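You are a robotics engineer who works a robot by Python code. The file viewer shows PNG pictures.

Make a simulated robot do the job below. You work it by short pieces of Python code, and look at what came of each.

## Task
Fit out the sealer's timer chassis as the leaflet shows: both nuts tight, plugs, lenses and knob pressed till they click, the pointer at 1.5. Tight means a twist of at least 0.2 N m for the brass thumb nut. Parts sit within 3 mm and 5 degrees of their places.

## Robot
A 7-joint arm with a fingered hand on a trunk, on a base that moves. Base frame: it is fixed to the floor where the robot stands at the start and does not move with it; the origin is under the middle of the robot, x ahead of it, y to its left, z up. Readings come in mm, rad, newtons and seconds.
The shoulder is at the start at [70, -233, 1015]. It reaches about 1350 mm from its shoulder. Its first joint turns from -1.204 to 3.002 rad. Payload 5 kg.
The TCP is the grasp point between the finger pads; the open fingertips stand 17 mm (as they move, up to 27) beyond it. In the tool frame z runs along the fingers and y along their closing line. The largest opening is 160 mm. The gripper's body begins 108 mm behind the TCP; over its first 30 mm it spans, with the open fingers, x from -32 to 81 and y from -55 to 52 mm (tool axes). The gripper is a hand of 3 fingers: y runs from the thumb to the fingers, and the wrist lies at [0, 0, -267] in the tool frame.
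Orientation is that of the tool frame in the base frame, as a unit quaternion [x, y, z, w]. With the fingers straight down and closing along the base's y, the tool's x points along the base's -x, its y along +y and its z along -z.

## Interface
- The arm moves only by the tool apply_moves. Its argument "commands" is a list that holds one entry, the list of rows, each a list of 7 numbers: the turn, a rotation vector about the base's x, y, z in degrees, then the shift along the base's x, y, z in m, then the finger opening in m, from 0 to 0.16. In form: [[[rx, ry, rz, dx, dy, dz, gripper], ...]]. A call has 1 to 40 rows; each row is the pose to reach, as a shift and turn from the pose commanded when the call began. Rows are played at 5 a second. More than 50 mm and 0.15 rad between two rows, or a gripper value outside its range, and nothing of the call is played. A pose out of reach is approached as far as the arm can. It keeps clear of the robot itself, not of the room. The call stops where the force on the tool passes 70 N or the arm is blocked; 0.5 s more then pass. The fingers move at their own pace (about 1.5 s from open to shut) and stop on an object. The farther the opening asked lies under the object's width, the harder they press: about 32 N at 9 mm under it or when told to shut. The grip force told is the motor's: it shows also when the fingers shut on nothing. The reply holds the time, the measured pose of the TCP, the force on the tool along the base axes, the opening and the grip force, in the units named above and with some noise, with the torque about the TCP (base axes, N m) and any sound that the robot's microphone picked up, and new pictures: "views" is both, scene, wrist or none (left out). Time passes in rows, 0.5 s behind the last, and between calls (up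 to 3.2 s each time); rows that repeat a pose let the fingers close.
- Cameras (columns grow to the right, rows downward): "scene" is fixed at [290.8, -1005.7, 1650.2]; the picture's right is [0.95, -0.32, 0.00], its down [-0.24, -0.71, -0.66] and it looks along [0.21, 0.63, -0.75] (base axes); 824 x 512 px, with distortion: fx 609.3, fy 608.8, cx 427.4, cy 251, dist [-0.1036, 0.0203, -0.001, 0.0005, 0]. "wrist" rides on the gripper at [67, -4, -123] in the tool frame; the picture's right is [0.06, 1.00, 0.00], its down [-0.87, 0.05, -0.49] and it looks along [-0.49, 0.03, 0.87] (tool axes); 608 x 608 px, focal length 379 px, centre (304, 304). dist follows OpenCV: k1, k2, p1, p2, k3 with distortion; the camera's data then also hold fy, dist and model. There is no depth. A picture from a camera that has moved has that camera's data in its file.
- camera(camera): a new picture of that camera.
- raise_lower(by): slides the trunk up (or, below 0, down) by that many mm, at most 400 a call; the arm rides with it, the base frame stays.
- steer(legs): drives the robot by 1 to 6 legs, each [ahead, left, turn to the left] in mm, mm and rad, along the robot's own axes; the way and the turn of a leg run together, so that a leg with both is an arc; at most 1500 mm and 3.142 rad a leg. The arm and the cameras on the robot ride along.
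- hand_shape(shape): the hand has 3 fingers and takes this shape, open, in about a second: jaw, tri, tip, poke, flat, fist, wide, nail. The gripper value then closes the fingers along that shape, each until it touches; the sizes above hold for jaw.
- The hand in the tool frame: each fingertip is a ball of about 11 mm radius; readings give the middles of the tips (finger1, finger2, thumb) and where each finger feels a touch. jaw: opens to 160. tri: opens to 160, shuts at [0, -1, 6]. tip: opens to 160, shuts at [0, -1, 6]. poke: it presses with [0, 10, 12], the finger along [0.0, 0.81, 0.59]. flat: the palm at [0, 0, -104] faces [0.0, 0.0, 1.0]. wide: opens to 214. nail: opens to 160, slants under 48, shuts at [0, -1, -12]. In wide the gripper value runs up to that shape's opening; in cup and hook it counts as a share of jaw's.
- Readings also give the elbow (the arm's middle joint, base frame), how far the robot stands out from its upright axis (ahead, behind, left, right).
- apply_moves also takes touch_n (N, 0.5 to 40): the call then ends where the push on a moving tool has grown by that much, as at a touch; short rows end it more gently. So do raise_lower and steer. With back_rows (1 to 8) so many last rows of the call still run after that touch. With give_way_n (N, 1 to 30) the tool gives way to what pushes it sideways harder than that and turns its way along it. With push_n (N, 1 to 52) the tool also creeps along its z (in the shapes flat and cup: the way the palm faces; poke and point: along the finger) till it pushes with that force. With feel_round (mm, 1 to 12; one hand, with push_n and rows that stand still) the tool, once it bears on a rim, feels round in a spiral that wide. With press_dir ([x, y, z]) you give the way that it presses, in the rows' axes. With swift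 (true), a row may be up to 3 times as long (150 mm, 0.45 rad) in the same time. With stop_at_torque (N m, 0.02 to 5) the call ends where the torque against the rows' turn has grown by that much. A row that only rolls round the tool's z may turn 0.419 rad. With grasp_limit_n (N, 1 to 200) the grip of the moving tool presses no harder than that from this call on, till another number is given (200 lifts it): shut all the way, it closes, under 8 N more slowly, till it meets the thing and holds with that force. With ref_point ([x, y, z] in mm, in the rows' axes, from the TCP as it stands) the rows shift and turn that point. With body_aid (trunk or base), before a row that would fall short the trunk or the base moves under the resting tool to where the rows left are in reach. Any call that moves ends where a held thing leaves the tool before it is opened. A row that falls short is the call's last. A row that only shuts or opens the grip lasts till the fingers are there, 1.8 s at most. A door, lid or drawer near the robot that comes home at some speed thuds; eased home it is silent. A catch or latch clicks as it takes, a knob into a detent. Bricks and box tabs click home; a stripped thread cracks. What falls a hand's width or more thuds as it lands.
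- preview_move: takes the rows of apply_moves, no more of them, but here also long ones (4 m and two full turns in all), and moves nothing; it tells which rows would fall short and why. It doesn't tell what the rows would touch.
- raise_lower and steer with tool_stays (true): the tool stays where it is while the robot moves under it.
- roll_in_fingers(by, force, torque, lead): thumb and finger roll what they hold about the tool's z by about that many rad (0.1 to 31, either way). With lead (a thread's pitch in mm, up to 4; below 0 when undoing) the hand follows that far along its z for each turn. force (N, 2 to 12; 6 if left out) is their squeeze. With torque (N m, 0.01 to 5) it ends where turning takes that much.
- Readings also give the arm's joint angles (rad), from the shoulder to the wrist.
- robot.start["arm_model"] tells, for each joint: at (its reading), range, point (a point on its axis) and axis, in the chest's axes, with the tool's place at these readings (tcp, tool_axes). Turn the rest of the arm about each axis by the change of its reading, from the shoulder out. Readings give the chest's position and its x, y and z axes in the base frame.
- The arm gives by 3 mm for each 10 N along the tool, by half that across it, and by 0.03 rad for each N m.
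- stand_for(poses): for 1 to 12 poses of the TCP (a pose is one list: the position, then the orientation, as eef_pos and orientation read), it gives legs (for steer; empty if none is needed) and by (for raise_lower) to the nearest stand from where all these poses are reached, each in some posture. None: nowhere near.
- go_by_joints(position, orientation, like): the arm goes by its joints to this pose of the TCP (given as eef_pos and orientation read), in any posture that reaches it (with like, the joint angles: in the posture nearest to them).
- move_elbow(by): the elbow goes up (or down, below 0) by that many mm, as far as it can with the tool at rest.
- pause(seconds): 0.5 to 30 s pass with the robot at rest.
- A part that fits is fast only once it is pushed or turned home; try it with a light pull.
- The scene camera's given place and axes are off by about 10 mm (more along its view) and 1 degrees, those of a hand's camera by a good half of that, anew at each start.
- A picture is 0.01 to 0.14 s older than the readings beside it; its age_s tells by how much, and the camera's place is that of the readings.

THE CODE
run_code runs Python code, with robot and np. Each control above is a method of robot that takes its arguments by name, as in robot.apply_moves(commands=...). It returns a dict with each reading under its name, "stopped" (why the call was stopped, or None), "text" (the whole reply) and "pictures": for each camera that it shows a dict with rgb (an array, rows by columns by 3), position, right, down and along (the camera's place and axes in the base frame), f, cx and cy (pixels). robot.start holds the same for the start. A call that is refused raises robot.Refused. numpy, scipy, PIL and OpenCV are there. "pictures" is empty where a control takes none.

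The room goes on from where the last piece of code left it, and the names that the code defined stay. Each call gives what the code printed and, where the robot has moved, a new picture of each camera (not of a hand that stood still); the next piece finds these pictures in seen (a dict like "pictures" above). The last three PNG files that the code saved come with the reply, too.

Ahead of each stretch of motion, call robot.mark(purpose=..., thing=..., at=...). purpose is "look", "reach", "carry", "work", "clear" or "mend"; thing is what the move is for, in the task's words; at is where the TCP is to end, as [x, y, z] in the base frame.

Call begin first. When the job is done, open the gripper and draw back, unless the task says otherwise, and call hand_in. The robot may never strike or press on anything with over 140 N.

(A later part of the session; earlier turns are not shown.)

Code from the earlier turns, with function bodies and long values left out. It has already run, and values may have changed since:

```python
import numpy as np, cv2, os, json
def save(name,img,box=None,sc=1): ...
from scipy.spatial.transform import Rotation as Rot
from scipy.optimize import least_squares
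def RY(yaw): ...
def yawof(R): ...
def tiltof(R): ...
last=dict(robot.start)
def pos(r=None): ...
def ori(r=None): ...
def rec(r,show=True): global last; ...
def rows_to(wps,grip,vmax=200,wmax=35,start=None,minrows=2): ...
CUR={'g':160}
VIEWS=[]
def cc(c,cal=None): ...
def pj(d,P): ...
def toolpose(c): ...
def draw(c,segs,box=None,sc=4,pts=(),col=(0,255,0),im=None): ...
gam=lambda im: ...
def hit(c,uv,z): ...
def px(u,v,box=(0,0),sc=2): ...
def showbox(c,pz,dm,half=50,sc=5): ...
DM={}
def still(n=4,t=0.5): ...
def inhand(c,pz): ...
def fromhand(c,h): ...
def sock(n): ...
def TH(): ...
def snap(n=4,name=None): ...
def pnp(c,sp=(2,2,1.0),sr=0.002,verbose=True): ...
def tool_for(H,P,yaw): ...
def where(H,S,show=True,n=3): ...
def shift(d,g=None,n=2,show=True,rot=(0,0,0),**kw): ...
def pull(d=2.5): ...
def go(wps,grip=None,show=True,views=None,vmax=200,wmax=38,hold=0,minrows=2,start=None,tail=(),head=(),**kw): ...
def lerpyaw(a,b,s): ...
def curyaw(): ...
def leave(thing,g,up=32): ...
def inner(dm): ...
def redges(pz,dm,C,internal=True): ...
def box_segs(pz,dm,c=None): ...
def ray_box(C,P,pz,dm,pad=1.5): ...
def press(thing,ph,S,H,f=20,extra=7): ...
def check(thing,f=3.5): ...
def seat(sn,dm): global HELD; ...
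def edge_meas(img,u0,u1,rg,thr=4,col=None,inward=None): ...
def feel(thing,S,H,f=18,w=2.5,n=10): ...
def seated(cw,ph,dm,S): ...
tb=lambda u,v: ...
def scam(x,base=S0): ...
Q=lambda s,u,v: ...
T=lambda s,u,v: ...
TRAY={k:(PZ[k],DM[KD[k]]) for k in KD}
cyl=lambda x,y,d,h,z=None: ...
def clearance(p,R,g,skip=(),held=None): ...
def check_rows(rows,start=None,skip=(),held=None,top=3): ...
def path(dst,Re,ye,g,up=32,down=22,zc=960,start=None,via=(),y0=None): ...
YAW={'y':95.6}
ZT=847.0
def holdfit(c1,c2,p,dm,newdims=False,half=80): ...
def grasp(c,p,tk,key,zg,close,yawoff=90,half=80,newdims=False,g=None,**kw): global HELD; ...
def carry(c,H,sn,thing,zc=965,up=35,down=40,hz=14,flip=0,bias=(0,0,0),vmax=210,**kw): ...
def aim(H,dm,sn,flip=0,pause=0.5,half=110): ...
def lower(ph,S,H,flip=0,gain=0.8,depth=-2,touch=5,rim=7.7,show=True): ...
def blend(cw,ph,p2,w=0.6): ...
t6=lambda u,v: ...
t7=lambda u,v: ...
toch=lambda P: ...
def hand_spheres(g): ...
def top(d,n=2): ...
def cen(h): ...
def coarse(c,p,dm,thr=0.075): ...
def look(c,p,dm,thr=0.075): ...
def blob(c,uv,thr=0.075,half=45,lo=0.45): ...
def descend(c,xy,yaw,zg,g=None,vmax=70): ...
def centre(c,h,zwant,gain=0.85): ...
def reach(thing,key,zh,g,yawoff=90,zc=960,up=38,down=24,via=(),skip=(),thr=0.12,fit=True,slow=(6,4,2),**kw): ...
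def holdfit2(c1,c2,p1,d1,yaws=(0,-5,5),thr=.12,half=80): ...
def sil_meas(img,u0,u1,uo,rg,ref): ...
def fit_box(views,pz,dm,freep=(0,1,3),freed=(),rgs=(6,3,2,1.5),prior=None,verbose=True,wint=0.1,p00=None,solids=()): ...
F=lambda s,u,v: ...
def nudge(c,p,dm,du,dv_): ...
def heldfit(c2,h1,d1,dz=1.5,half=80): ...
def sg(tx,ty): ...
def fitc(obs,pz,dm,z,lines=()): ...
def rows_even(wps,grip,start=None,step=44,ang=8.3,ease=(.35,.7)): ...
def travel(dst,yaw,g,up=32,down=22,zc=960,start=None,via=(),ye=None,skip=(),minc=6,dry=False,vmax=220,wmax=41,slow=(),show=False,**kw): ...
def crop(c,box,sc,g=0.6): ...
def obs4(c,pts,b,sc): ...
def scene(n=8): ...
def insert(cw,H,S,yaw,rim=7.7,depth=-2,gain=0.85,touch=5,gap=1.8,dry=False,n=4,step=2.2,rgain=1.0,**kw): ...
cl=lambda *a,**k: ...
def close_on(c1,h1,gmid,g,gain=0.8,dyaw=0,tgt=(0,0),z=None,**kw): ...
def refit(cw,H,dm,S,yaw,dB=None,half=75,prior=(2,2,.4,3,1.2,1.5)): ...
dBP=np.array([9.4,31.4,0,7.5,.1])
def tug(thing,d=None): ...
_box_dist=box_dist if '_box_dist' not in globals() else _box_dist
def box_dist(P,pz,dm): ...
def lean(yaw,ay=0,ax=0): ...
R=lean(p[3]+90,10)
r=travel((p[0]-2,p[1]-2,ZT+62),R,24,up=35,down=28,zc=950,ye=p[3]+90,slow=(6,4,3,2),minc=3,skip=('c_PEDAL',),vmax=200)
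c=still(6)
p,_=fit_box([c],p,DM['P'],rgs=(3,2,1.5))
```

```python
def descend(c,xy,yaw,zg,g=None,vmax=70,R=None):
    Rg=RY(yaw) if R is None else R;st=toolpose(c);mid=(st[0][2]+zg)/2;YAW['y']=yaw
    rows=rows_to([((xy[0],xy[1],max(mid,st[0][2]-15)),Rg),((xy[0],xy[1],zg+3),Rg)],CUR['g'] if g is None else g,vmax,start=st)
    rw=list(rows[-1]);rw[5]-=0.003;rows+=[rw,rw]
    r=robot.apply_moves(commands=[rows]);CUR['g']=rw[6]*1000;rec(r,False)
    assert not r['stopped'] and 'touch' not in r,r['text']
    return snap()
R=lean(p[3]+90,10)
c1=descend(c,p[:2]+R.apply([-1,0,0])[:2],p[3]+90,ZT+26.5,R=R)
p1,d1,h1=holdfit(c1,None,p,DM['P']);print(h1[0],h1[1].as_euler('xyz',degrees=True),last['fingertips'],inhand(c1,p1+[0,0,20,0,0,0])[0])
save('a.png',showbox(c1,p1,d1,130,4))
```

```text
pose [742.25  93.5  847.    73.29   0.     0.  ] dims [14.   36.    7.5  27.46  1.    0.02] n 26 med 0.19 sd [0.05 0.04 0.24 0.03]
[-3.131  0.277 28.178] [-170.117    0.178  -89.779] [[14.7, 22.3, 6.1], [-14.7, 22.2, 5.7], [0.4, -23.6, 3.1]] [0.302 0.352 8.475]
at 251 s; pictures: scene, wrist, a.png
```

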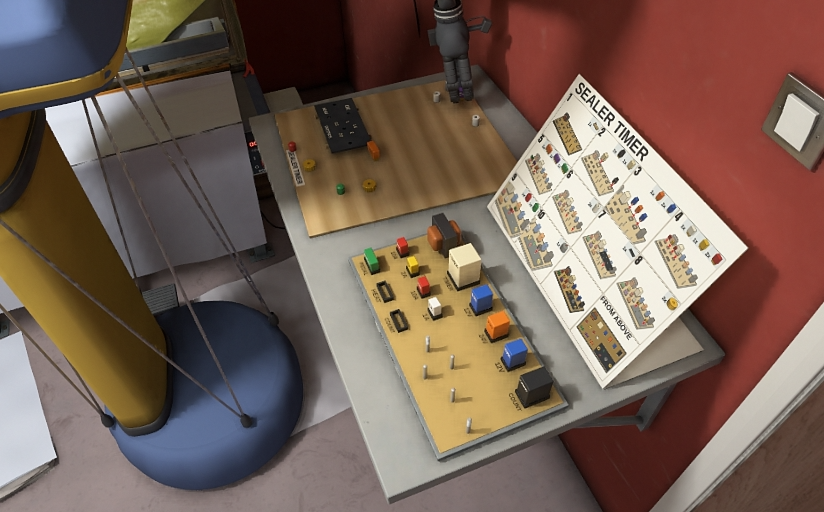

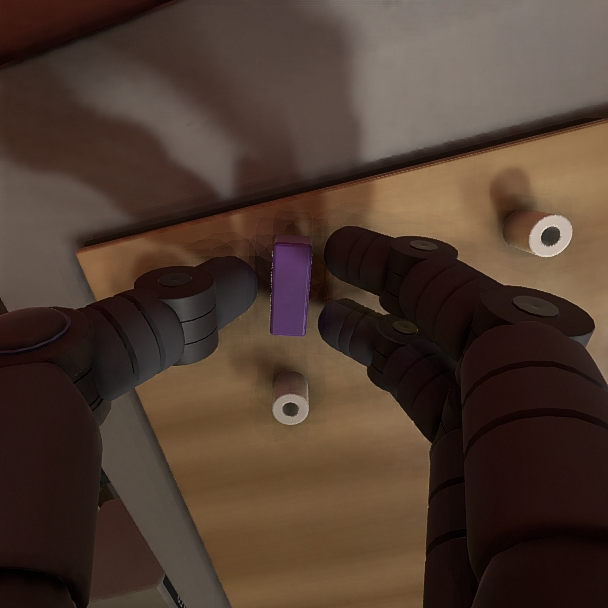

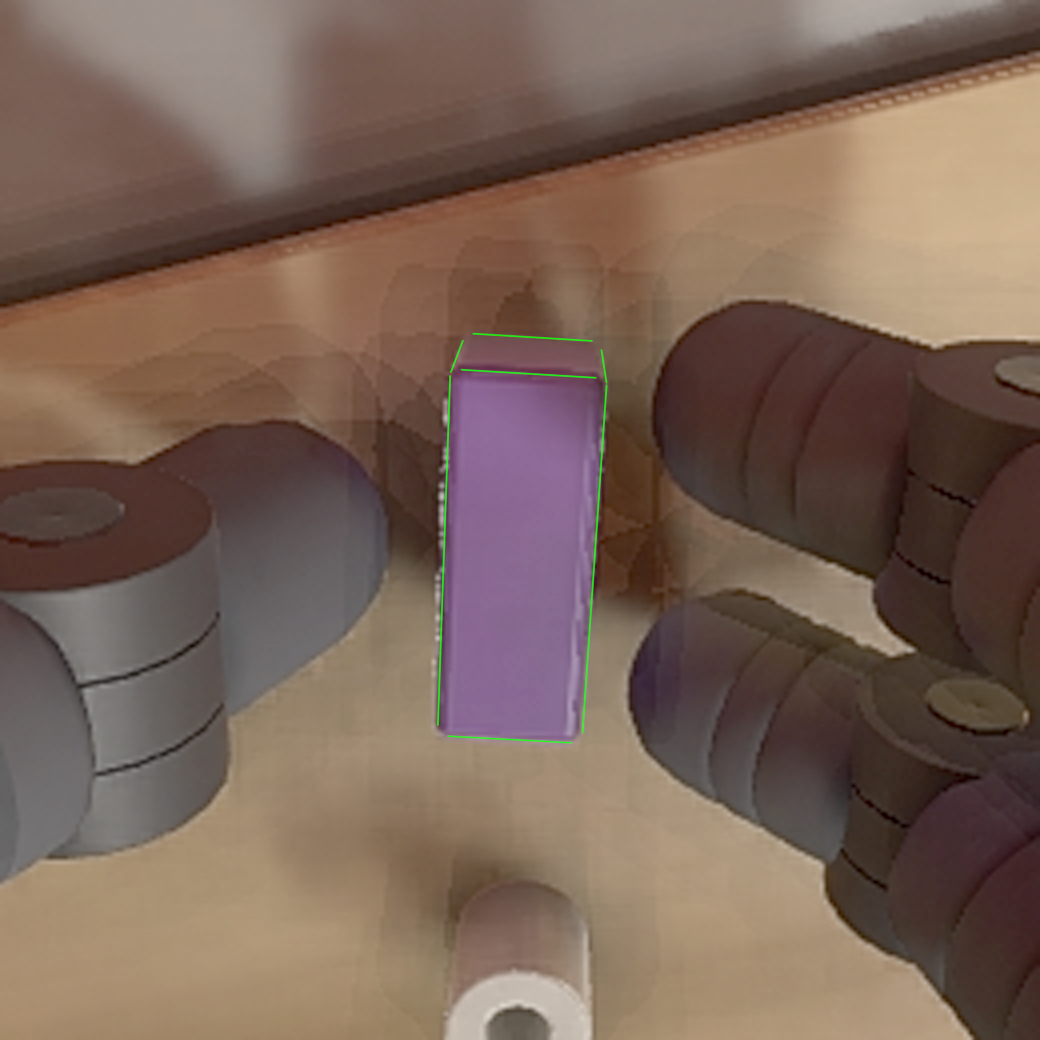

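```python
c2=close_on(c1,h1,19,4,tgt=(h1[0][0]+0.35,0.3),z=26.4)
def heldfit2(c2,p1,d1,dz=1.2,half=80):
    p2,_=fit_box([c2],p1+[0,0,dz,0,0,0],d1,freep=(0,1,2,3,4,5),rgs=(6,3,2,1.5),prior=[3,3,.5,3,1.5,1.5]);h2=inhand(c2,p2);print('in hand',h2[0],h2[1].as_euler('xyz',degrees=True))
    save('b.png',showbox(c2,p2,d1,half,6));return h2
H=heldfit2(c2,p1,d1)
S=sock('HEAT');tp,tR=tool_for(H,S,TH());print(yawof(tR),tiltof(tR),cl(tp,tR,9),cl(tp,tR,22))
```

```text
close: 10.8 23.6 [0.3, -0.7, 0.4] [[15.4, 15.7, 5.3], [-14.3, 15.4, 5.2], [0.6, -15.5, 4.0]] [[14.7, 6.7, 6.5], [-15.6, 7.1, 5.9], [-0.2, -7.3, 4.2]] None
pose [742.06  94.4  847.94  73.09  -0.63  -3.15] dims  n 21 med 0.1 sd [0.2  0.4  0.37 0.3  0.97 0.92]
in hand [-2.773 -0.925 23.942] [-170.74     3.274  -88.957]
94.89210963865243 [-2.603 -9.415] [('c_F2', 12.9), ('c_F3', 18.0), ('c_PEDAL', 21.5)] [('c_F2', 9.1), ('c_F3', 14.8), ('c_PEDAL', 23.8)]
at 253 s; pictures: scene, wrist, b.png
```

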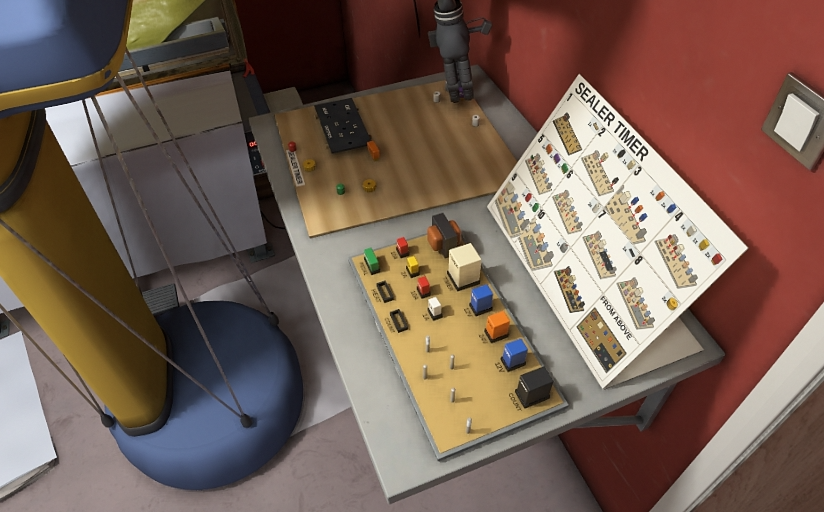

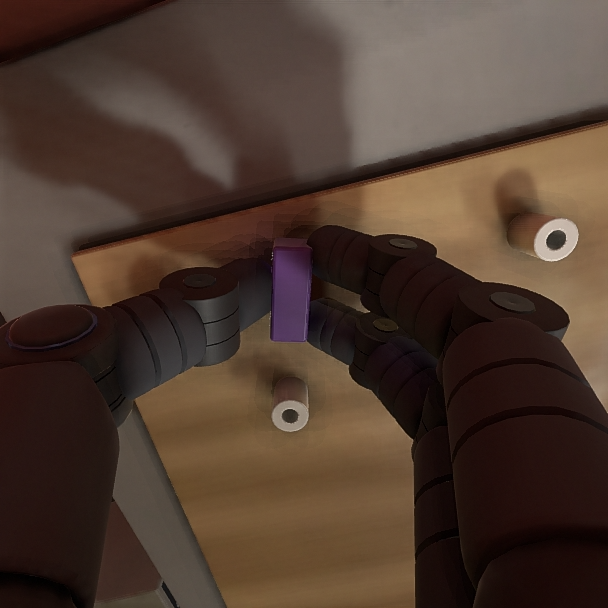

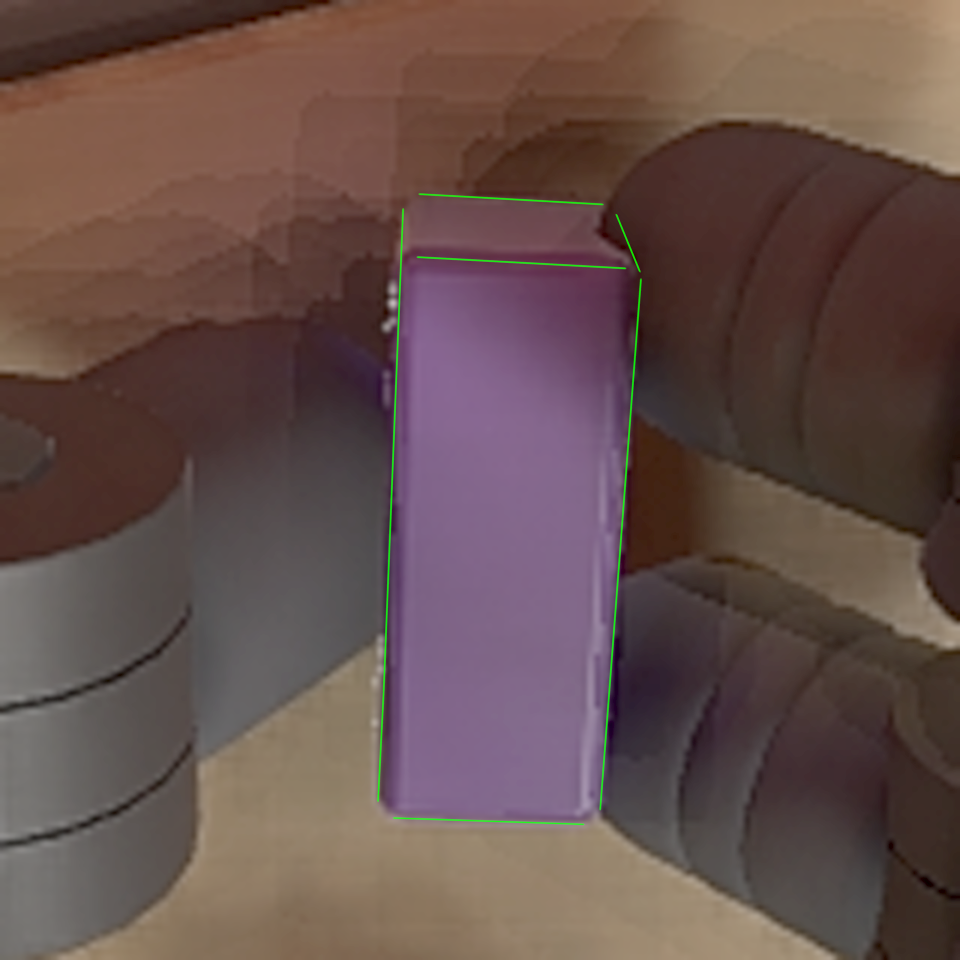

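```python
def path(dst,Re,ye,g,up=32,down=22,zc=960,start=None,via=(),y0=None):
    p0,R_=(pos(),ori()) if start is None else start;dst=np.array(dst,float);y0=YAW['y'] if y0 is None else y0
    y0=y0+(yawof(R_)-y0+180)%360-180
    T0=(RY(y0).inv()*R_).as_rotvec();T1=(RY(ye).inv()*Re).as_rotvec()
    RR=lambda s:RY(y0+(ye-y0)*s)*Rot.from_rotvec(T0+(T1-T0)*s)
    pts=[p0[:2]]+[np.array(v,float) for v in via]+[dst[:2]];Ls=np.linalg.norm(np.diff(pts,axis=0),axis=1);L=Ls.sum()
    e=min(55,Ls.min()/2.5);u0=(pts[1]-pts[0])/Ls[0];u1=(pts[-1]-pts[-2])/Ls[-1];g0=CUR['g']
    a=p0+[0,0,up];d=dst+[0,0,down];W=[(a,R_),(np.r_[pts[0]+u0*e,max(zc,a[2]+4)],RR(e/L))];G=[g0,g0]
    for i,v in enumerate(via): s=Ls[:i+1].sum()/L;W.append((np.r_[v,zc],RR(s)));G.append(g0+(g-g0)*s)
    if not via: W.append((np.r_[(pts[0]+pts[1])/2,max(zc,a[2]+4,d[2]+4)],RR(.5)));G.append((g0+g)/2)
    W+=[(np.r_[pts[-1]-u1*e,max(zc,d[2]+4)],RR(1-e/L)),(d,Re),(dst,Re)];G+=[g,g,g]
    return W,G
HELD=(H,d1[:4]);TRAY.pop('HEAT');dP=d1
TRAY['sp2']=cyl(687.6,106.2,15,20);TRAY['sp1']=cyl(738.8,-6.2,15,20)
r=carry(c2,H,'HEAT','HEAT plug',zc=945,up=35,down=42,hz=14,slow=(7,5,3,2),minc=4,vmax=200)
c=still(6);cw,dv=pnp(c);ph,p6=refit(cw,H,dP,S,TH(),dBP)
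```

```text
23 rows [('t_knob', 13.0), ('c_PEDAL', 21.0), ('wall', 22.1)] every row is in reach
pnp n 17 dv [-0.018 -0.018  0.03  -0.555 -1.516  0.176] sd [0.104 0.091 0.166] med px 0.2
by grip [-0.4  -1.07 12.37] 0.1 [0.23 0.04] | by picture [ 0.53 -0.96 11.68] 1.91 [ 2.26 -1.12] 19.7 [1.532, 0.934, -2.224, 2.155, -1.168, -0.414, -0.531]
at 258 s; pictures: scene, wrist, a.png
```

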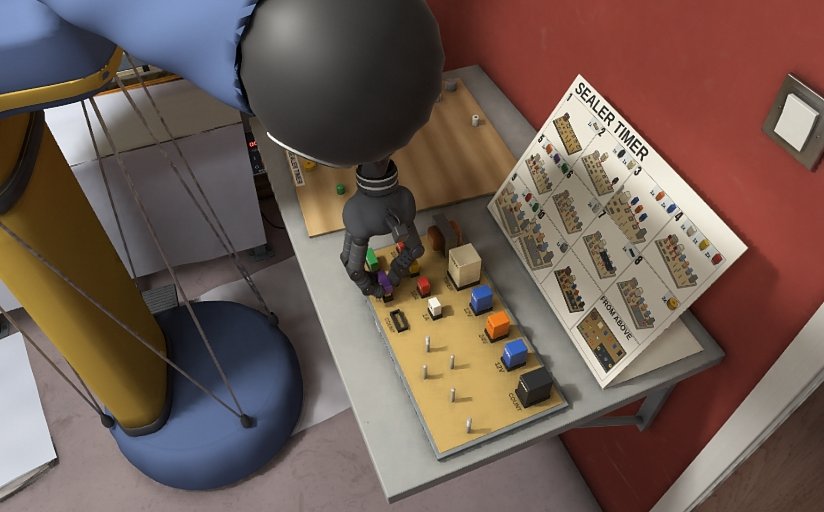

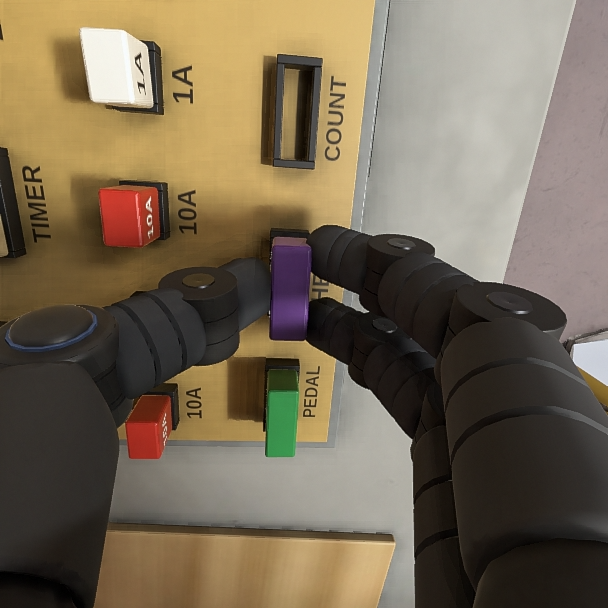

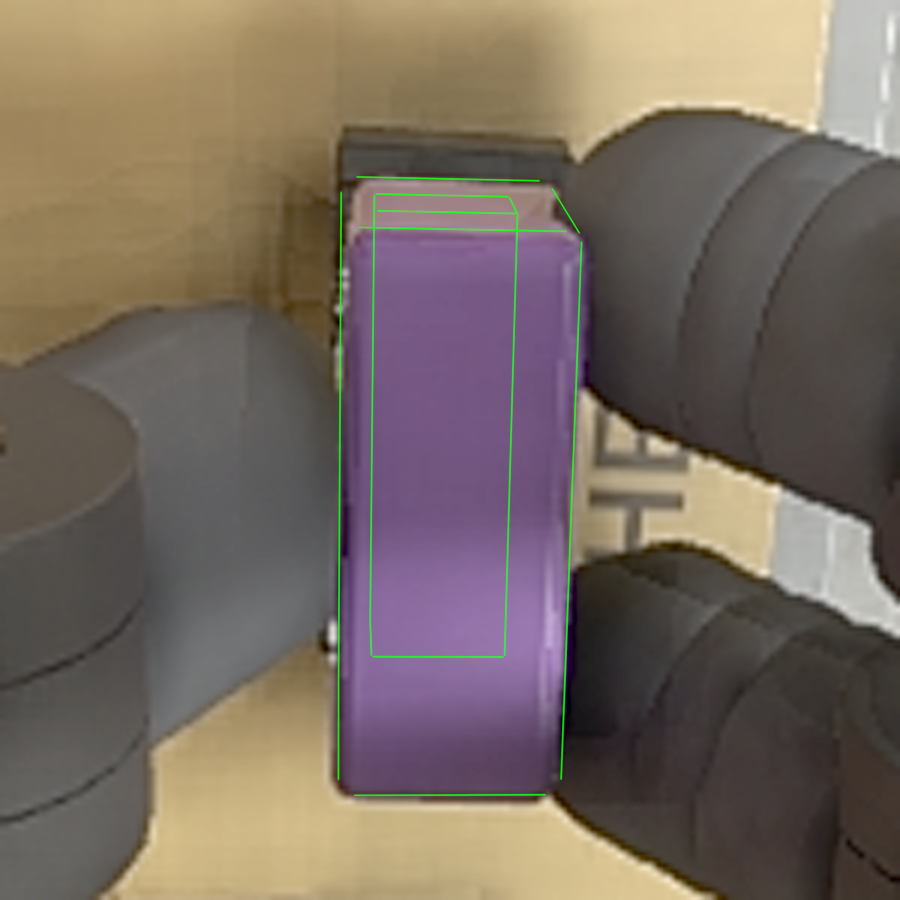

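```python
bx=(250,220,335,355)
save('a.png',np.hstack([gam(draw(c2,box_segs(fromhand(c2,H),dP,c2),bx,7)),gam(draw(cw,box_segs(ph,dP,cw),bx,7)),gam(draw(cw,box_segs(np.r_[S+[0,0,ph[2]-S[2]],TH(),0,0],dP,cw),bx,7))]))
```

```text
at 258 s; pictures: a.png
```

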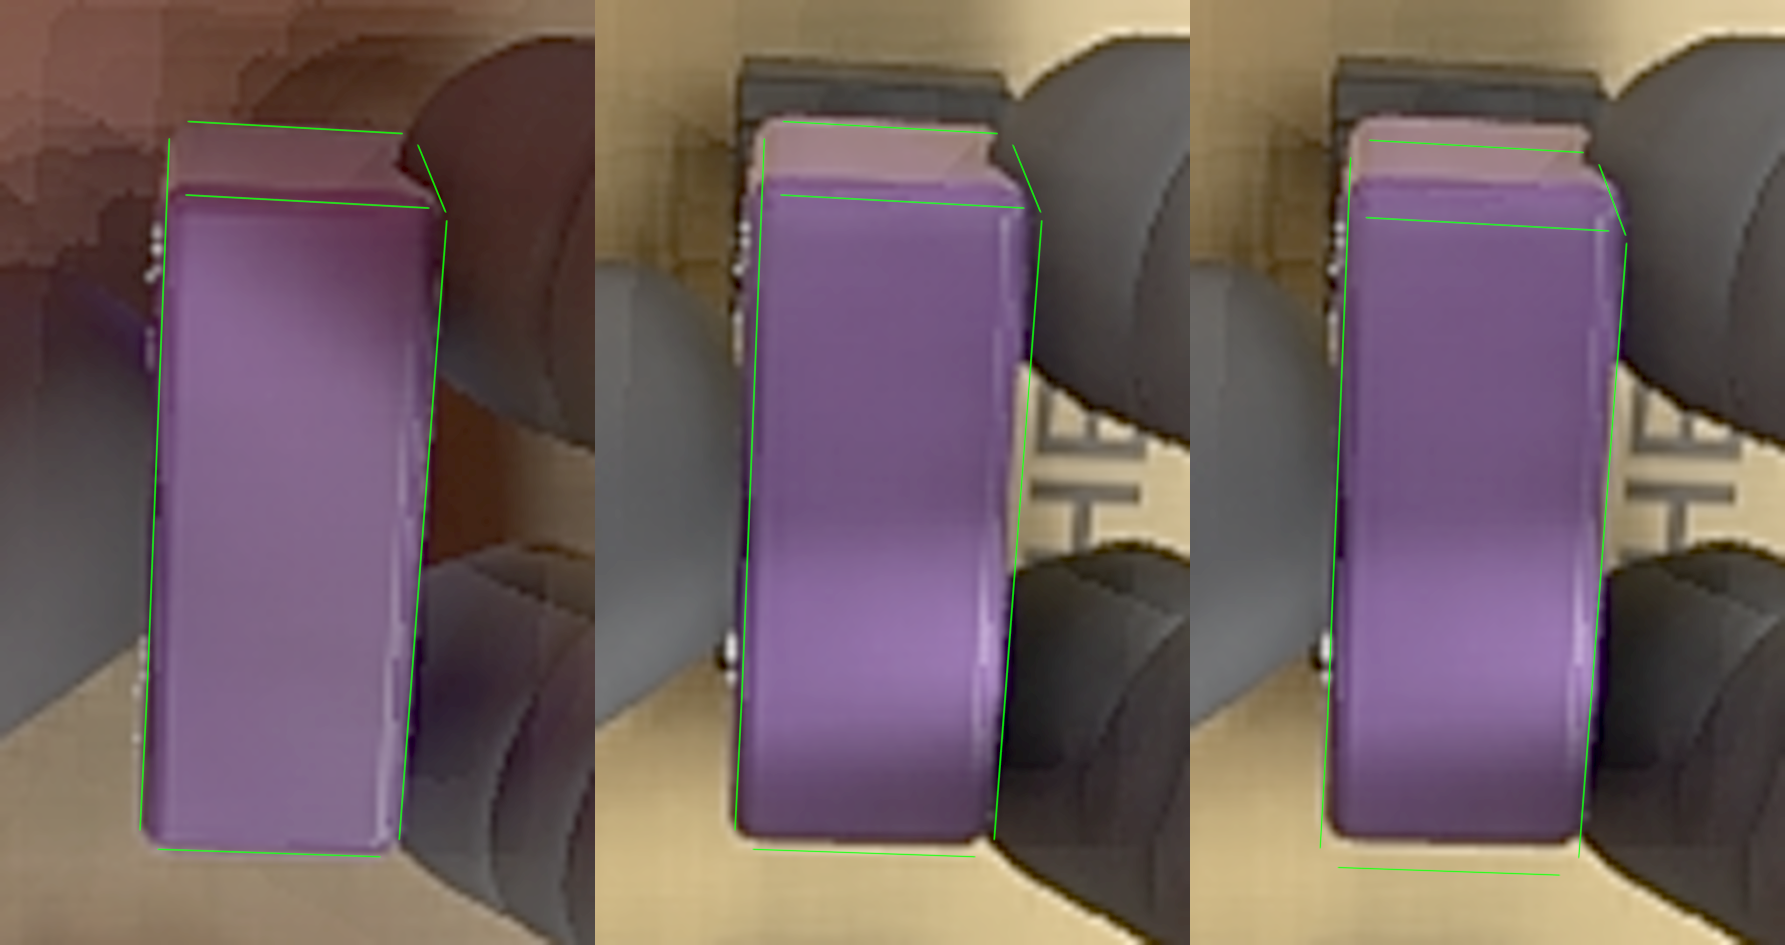

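```python
H=inhand(cw,ph+[0.4,-0.25,-0.3,0.7,0.5,0]);vHe=cw
cw,ph=insert(cw,H,S,TH(),rgain=0.7,gain=0.9,n=3)
if ph[2]-S[2]<6.9 and np.abs(ph[:2]-S[:2]).max()<1.3 and 'heard' not in last:
    CUR['g']=1
    r,cw,ph=press('HEAT plug',ph,S,H,f=19,extra=7.5)
save('a.png',gam(draw(cw,box_segs(np.r_[S,TH(),0,0],dP,cw),(225,205,365,355),6)))
```

```text
turn [-0.5 -0.1 -0.6] shift [-0.   1.5 -2.6] [('c_F2', 13.1), ('c_F3', 19.0), ('c_PEDAL', 20.5)]
insert: [-0.3, 0.0, 2.0] [0.04, 0.03, -0.01] None stopped in row 8:  9.3
pnp n 17 dv [-0.029  0.011  0.015 -0.216  0.573 -0.798] sd [0.086 0.085 0.154] med px 0.18
   off [ 0.234 -0.213  5.184] yaw 0.31 tilt [ 0.111 -0.116] | cam [ 418.906 -394.766  883.08 ] rd [ 419.9 -395.3  883.2]
press: [-1.4, -1.2, 16.1] snap None 10.2
pnp n 16 dv [ 0.01   0.013  0.104 -0.243 -0.266 -1.628] sd [0.074 0.072 0.152] med px 0.15
   off [ 0.311  0.019 -1.398] yaw 0.3 tilt [-0.029 -0.188] | cam [ 418.976 -393.637  877.324] rd [ 419.3 -394.8  875.7]
at 262 s; pictures: scene, wrist, a.png
```

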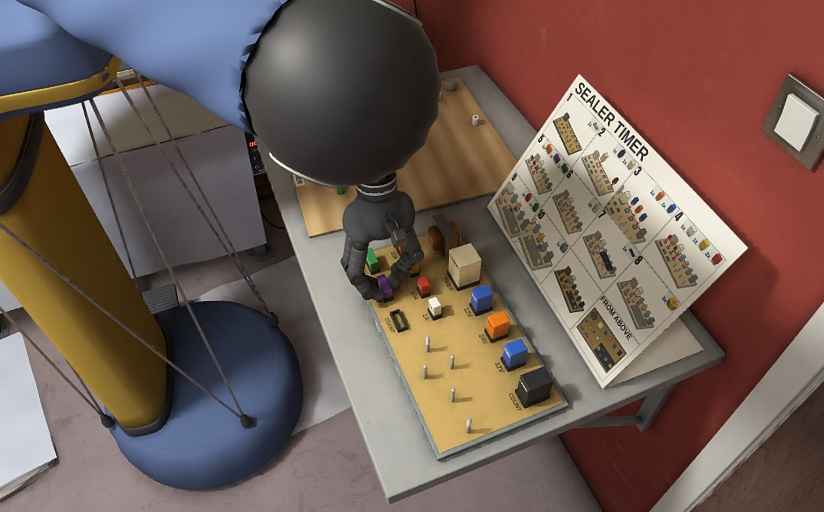

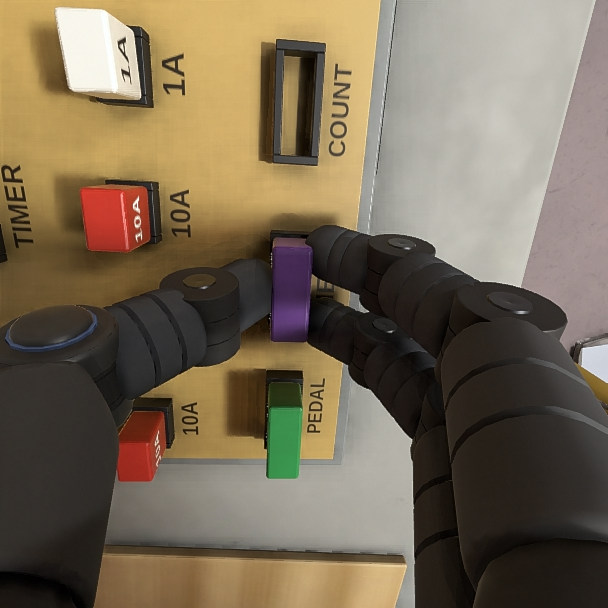

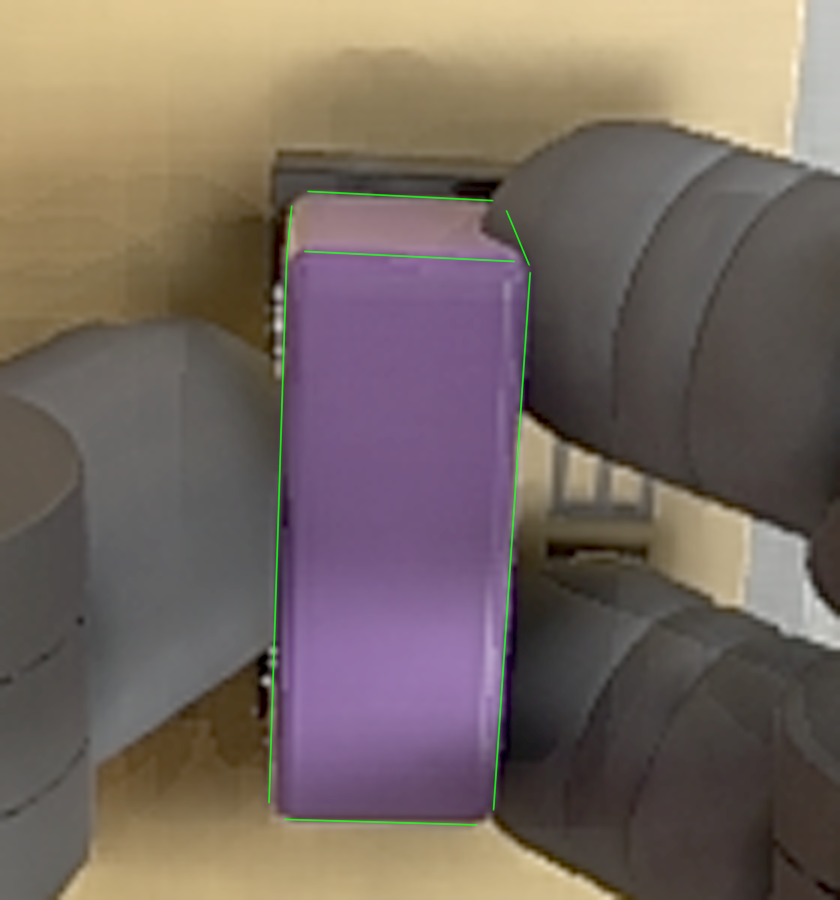

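```python
tug('HEAT plug');seat('HEAT',DM['P'])
P=np.array([465,20,863.])
for i,v in enumerate(VIEWS):
    d=cc(v);Q=(P-d['position'])@d['Rn'].T;u=pj(d,P)[0]
    if Q[2]>0 and 0<u[0]<608 and 0<u[1]<608: print(i,v['name'],u.round(0),np.linalg.norm(Q).round(0),v['tp'],round(yawof(v['tR'])))
```

```text
pull: force [-2.4, 1.14, -6.99] [-0.7, 0.9, -8.2] dz 1.0 None None
3 3 [519. 486.] 552.0 [ 505.7 -400.5 1020.6] 55
4 5 [190. 435.] 410.0 [ 479.  -233.7 1001.6] 115
14 14 [263. 405.] 292.0 [576.4 -62.2 946.9] 151
15 15 [253. 459.] 256.0 [575.8 -56.4 898.7] 153
16 16 [253. 459.] 256.0 [575.9 -56.4 898.3] 153
20 20 [ 57. 410.] 320.0 [ 522.8 -177.8  930.7] 156
21 21 [ 13. 472.] 293.0 [ 524.7 -176.6  882.4] 156
22 22 [ 13. 472.] 293.0 [ 524.7 -176.8  882.4] 156
32 32 [351. 408.] 264.0 [398.6 -82.1 927.4] 36
33 33 [361. 460.] 234.0 [400.1 -80.9 885.8] 35
34 34 [361. 459.] 234.0 [400.4 -81.1 886. ] 35
38 38 [318. 402.] 236.0 [473.  -78.2 910.1] 83
39 39 [317. 459.] 217.0 [470.6 -83.5 874.3] 83
40 40 [318. 456.] 211.0 [471.9 -79.6 873. ] 83
41 41 [318. 456.] 211.0 [472.1 -79.5 873. ] 83
42 42 [318. 456.] 211.0 [472.1 -79.5 873. ] 83
57 57 [278. 541.] 374.0 [ 695.9 -106.6  919.1] 151
58 58 [265. 606.] 359.0 [ 698.9 -107.8  876.7] 153
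59 59 [270. 606.] 357.0 [ 698.8 -109.3  875.1] 152
60 60 [270. 606.] 357.0 [ 698.8 -109.3  875.1] 152
at 263 s; pictures: scene, wrist
```

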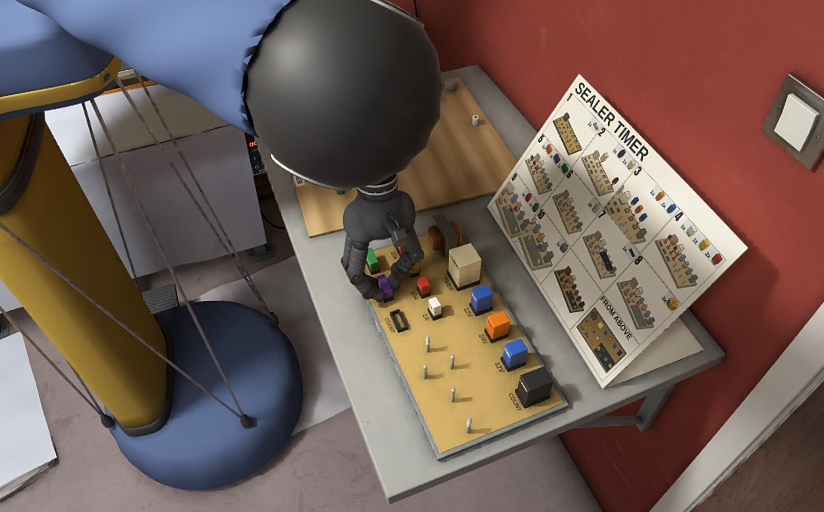

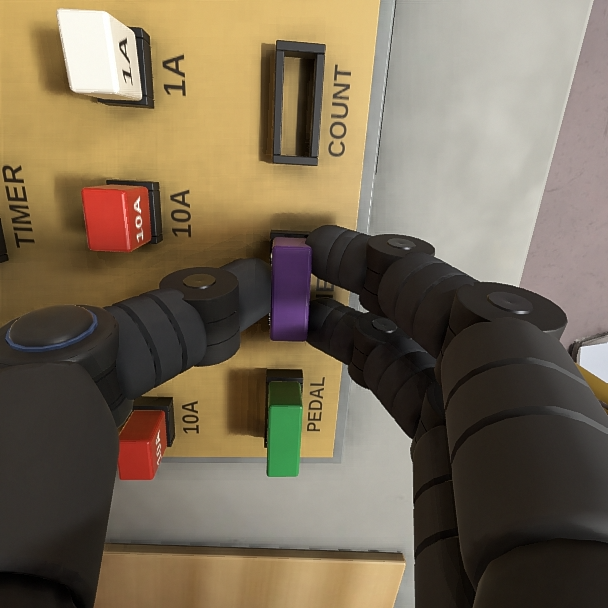

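```python
save('a.png',crop(VIEWS[38],(150,290,480,608),4,0.5))
save('b.png',crop(VIEWS[14],(90,320,400,560),5,0.5))
save('c.png',crop(VIEWS[32],(170,330,460,560),5,0.5))
```

```text
at 263 s; pictures: a.png, b.png, c.png
```

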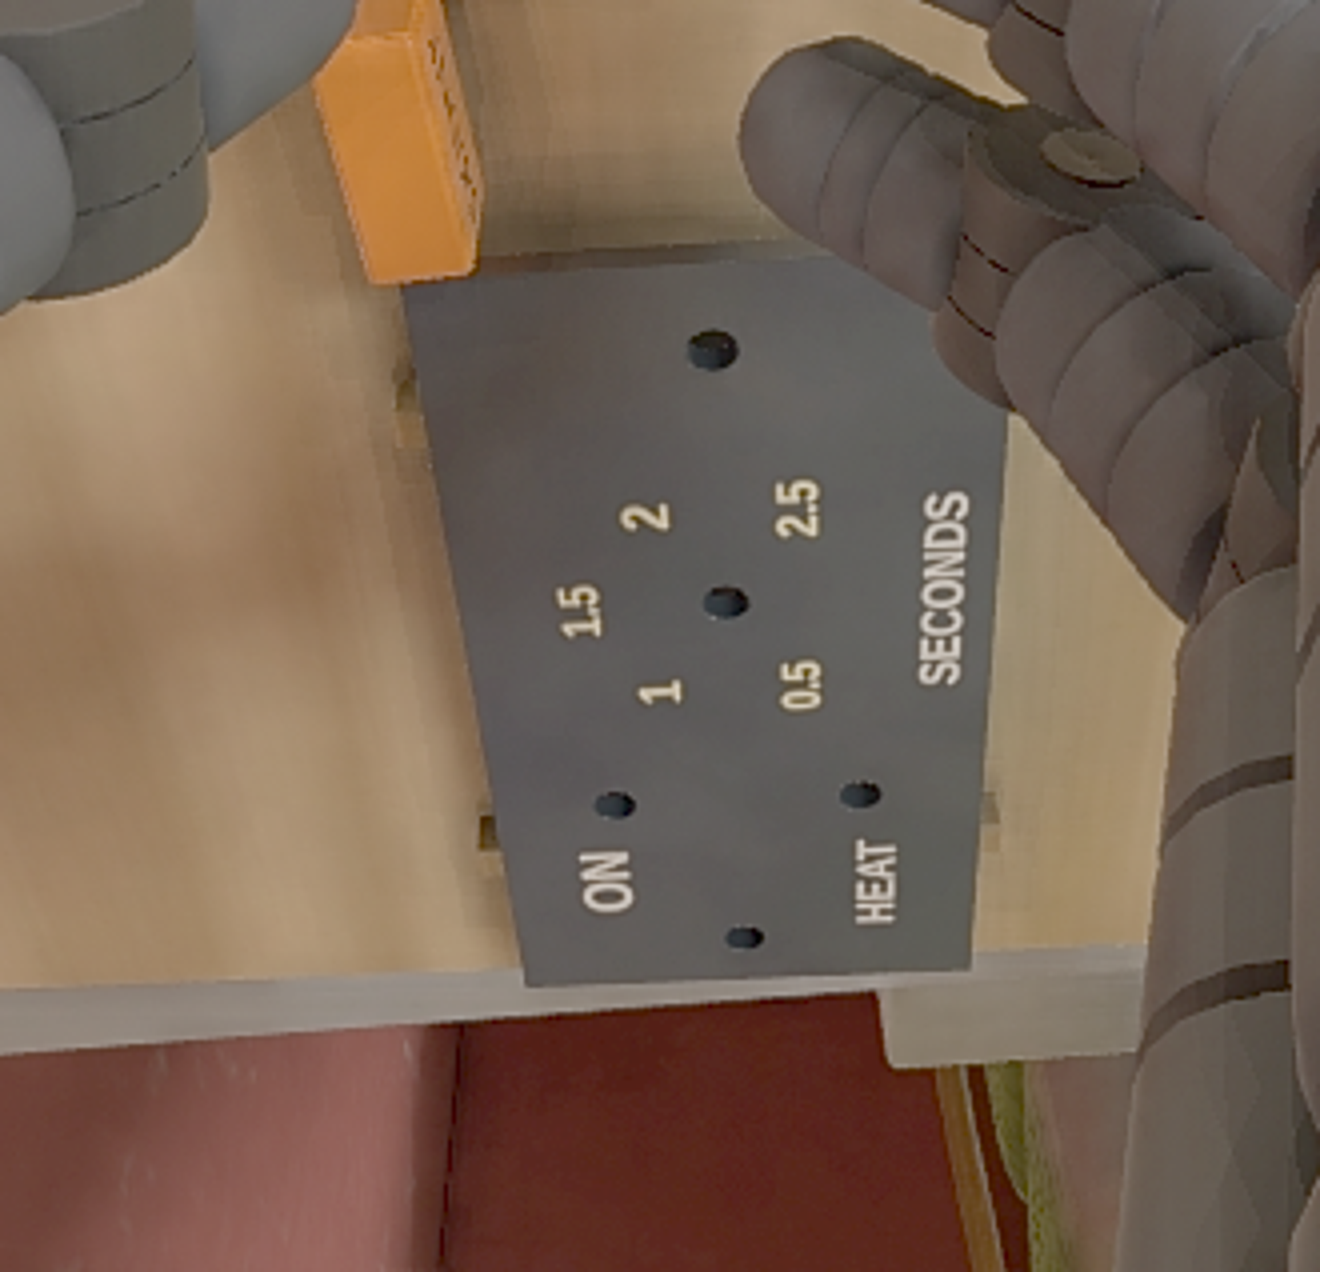

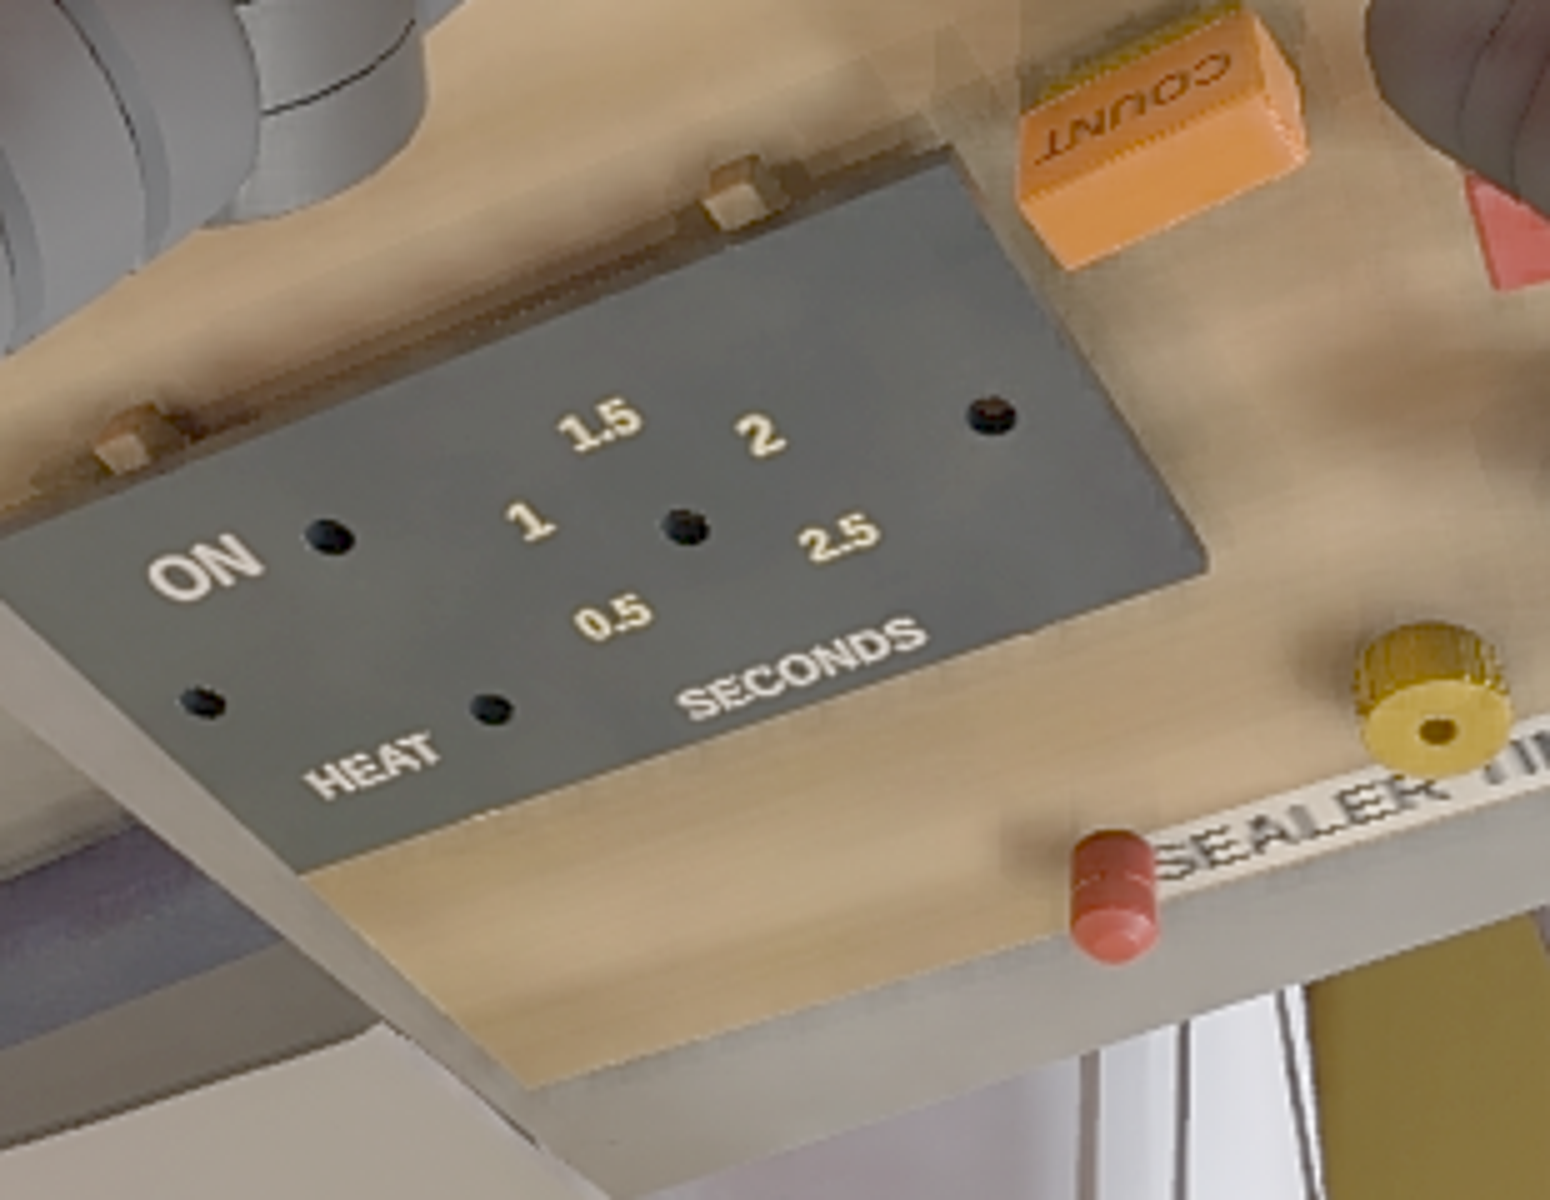

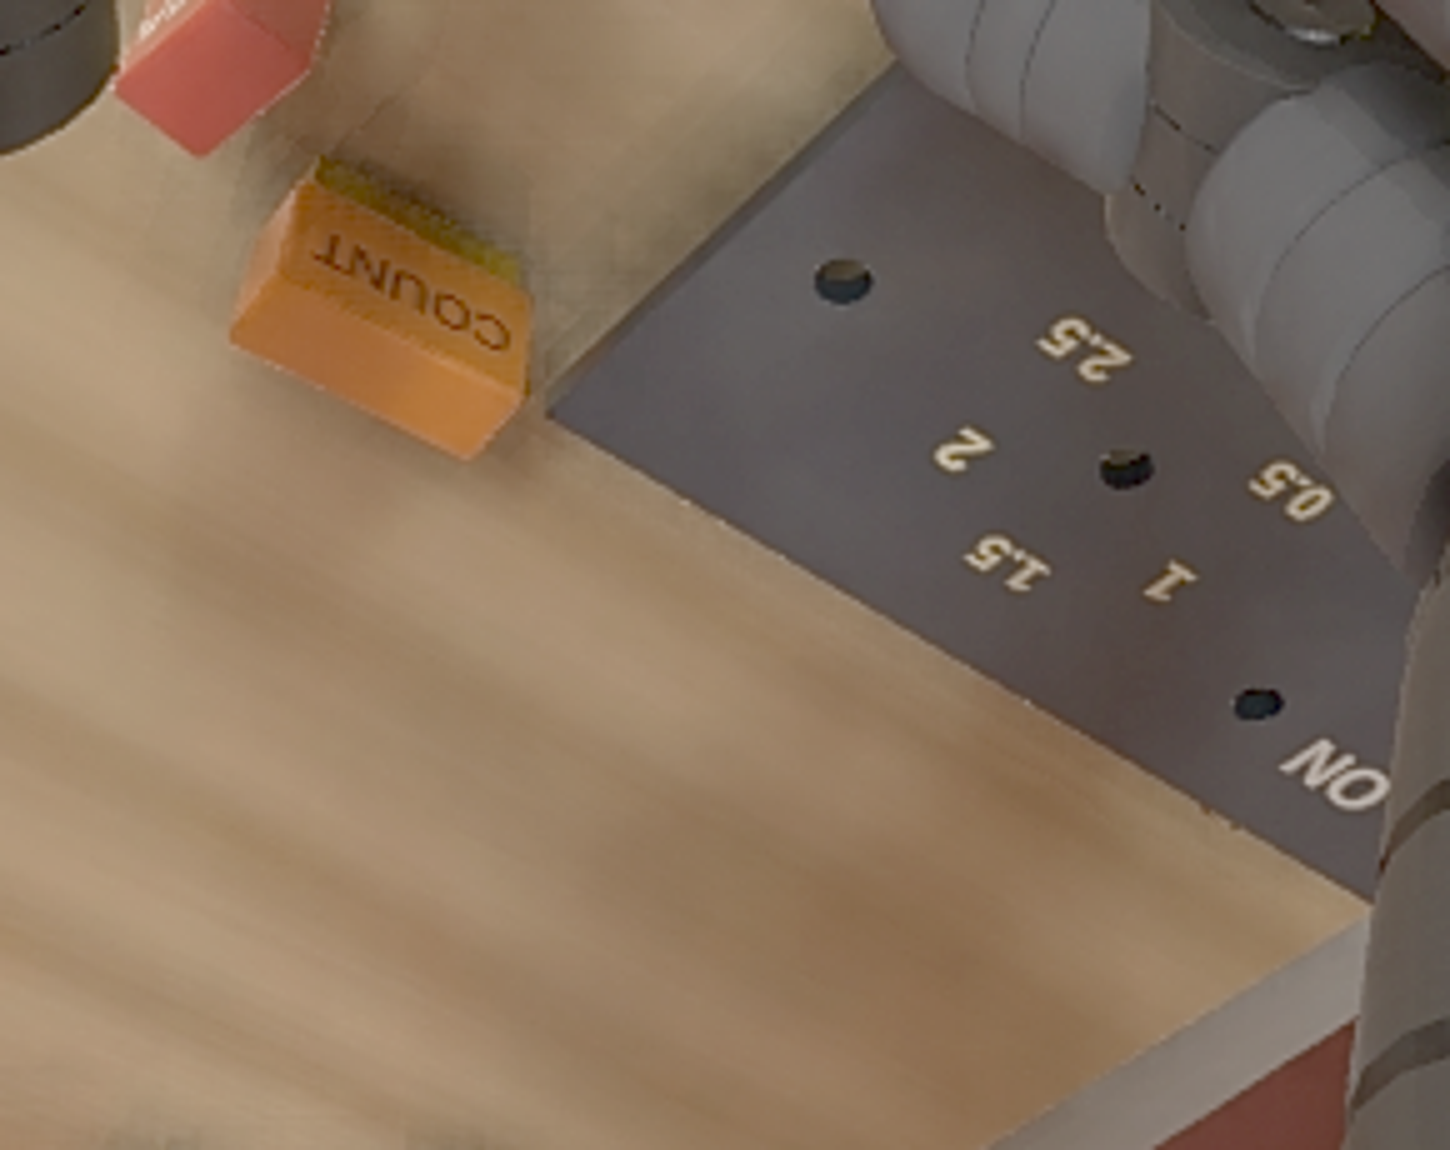

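```python
O={38:((150,290),4,dict(s2=(713,350),kn=(725,603),on=(615,805),he=(860,795),s1=(743,937),pm=(402,285),pp=(526,987),mp=(970,968))),
   14:((90,320),5,dict(s2=(991,415),kn=(686,527),on=(330,537),he=(491,710),s1=(202,702),pm=(952,152),mm=(1208,570),mp=(300,876))),
   32:((170,330),5,dict(s2=(843,282),kn=(1127,469),on=(1258,704),pm=(546,414)))}
def tri(obs):
    s=least_squares(lambda P:np.concatenate([pj(cc(c),P)[0]-u for c,u in obs]),[460,50,863.]);return s.x,np.abs(s.fun).max()
for k in('s2','kn','on','he','s1','pm','mp'):
    ob=[(VIEWS[i],px(*o[2][k],o[0],o[1])) for i,o in O.items() if k in o[2]];P,e=tri(ob);print(k,P.round(1),round(e,2))
for i,o in O.items():
    print(i,{k:hit(VIEWS[i],px(*u,o[0],o[1]),863)[:2].round(1).tolist() for k,u in o[2].items()})
```

```text
s2 [457.8   2.5 861.1] 0.61
kn [457.7  55.3 861.4] 0.82
on [479.3 106.4 861.2] 0.88
he [435.6 106.2 861.9] 0.64
s1 [457.6 148.2 861.8] 0.71
pm [501.7 -12.7 860.4] 1.2
mp [413.6 161.4 861.8] 0.75
38 {'s2': [458.1, 0.9], 'kn': [458.1, 53.5], 'on': [479.4, 103.8], 'he': [435.9, 103.9], 's1': [457.8, 145.3], 'pm': [501.2, -13.8], 'pp': [500.8, 159.3], 'mp': [414.1, 158.4]}
14 {'s2': [458.9, 2.1], 'kn': [458.4, 54.8], 'on': [480.0, 105.7], 'he': [436.1, 105.7], 's1': [458.0, 147.6], 'pm': [503.7, -14.5], 'mm': [415.7, -13.8], 'mp': [414.0, 160.8]}
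32 {'s2': [456.5, 1.0], 'kn': [456.4, 53.2], 'on': [477.7, 103.4], 'pm': [499.2, -14.3]}
at 263 s; pictures: none, as the robot has not moved
```

```python
triw=tri
TRAY['panel']=(np.array([457.7,74.0,ZT,0,0,0.]),np.array([88,175.5,0,14.8]))
p=TRAY['PC'][0]
print(cl(np.r_[p[:2],ZT+27],RY(p[3]-90),24,skip=('t_PC',)))
leave('HEAT plug',24)
c,p=reach('COUNT flat plug','PC',ZT+58,24,yawoff=-90,zc=935,up=38,down=20,slow=(6,4,3,2),fit=False,minc=3,skip=('c_HEAT',),vmax=200)
p[2]=ZT
p,_=fit_box([c],p,DM['P'],rgs=(9,6,3,2,1.5));save('a.png',showbox(c,p,DM['P'],100,5));print(toolpose(c)[0])
```

```text
[('t_panel', 5.6), ('t_nut1', 49.4), ('t_nut2', 66.1)]
17 rows [('c_F2', 12.3), ('c_F3', 15.3), ('t_PC', 17.9)] every row is in reach
[1.436, 0.379, -1.979, 2.023, -1.208, -0.312, -0.099] 22.5
pose [496.99 -41.71 847.   184.22   0.     0.  ] dims  n 28 med 0.24 sd [0.05 0.06 0.25]
[493.549 -40.492 908.381]
at 269 s; pictures: scene, wrist, a.png
```

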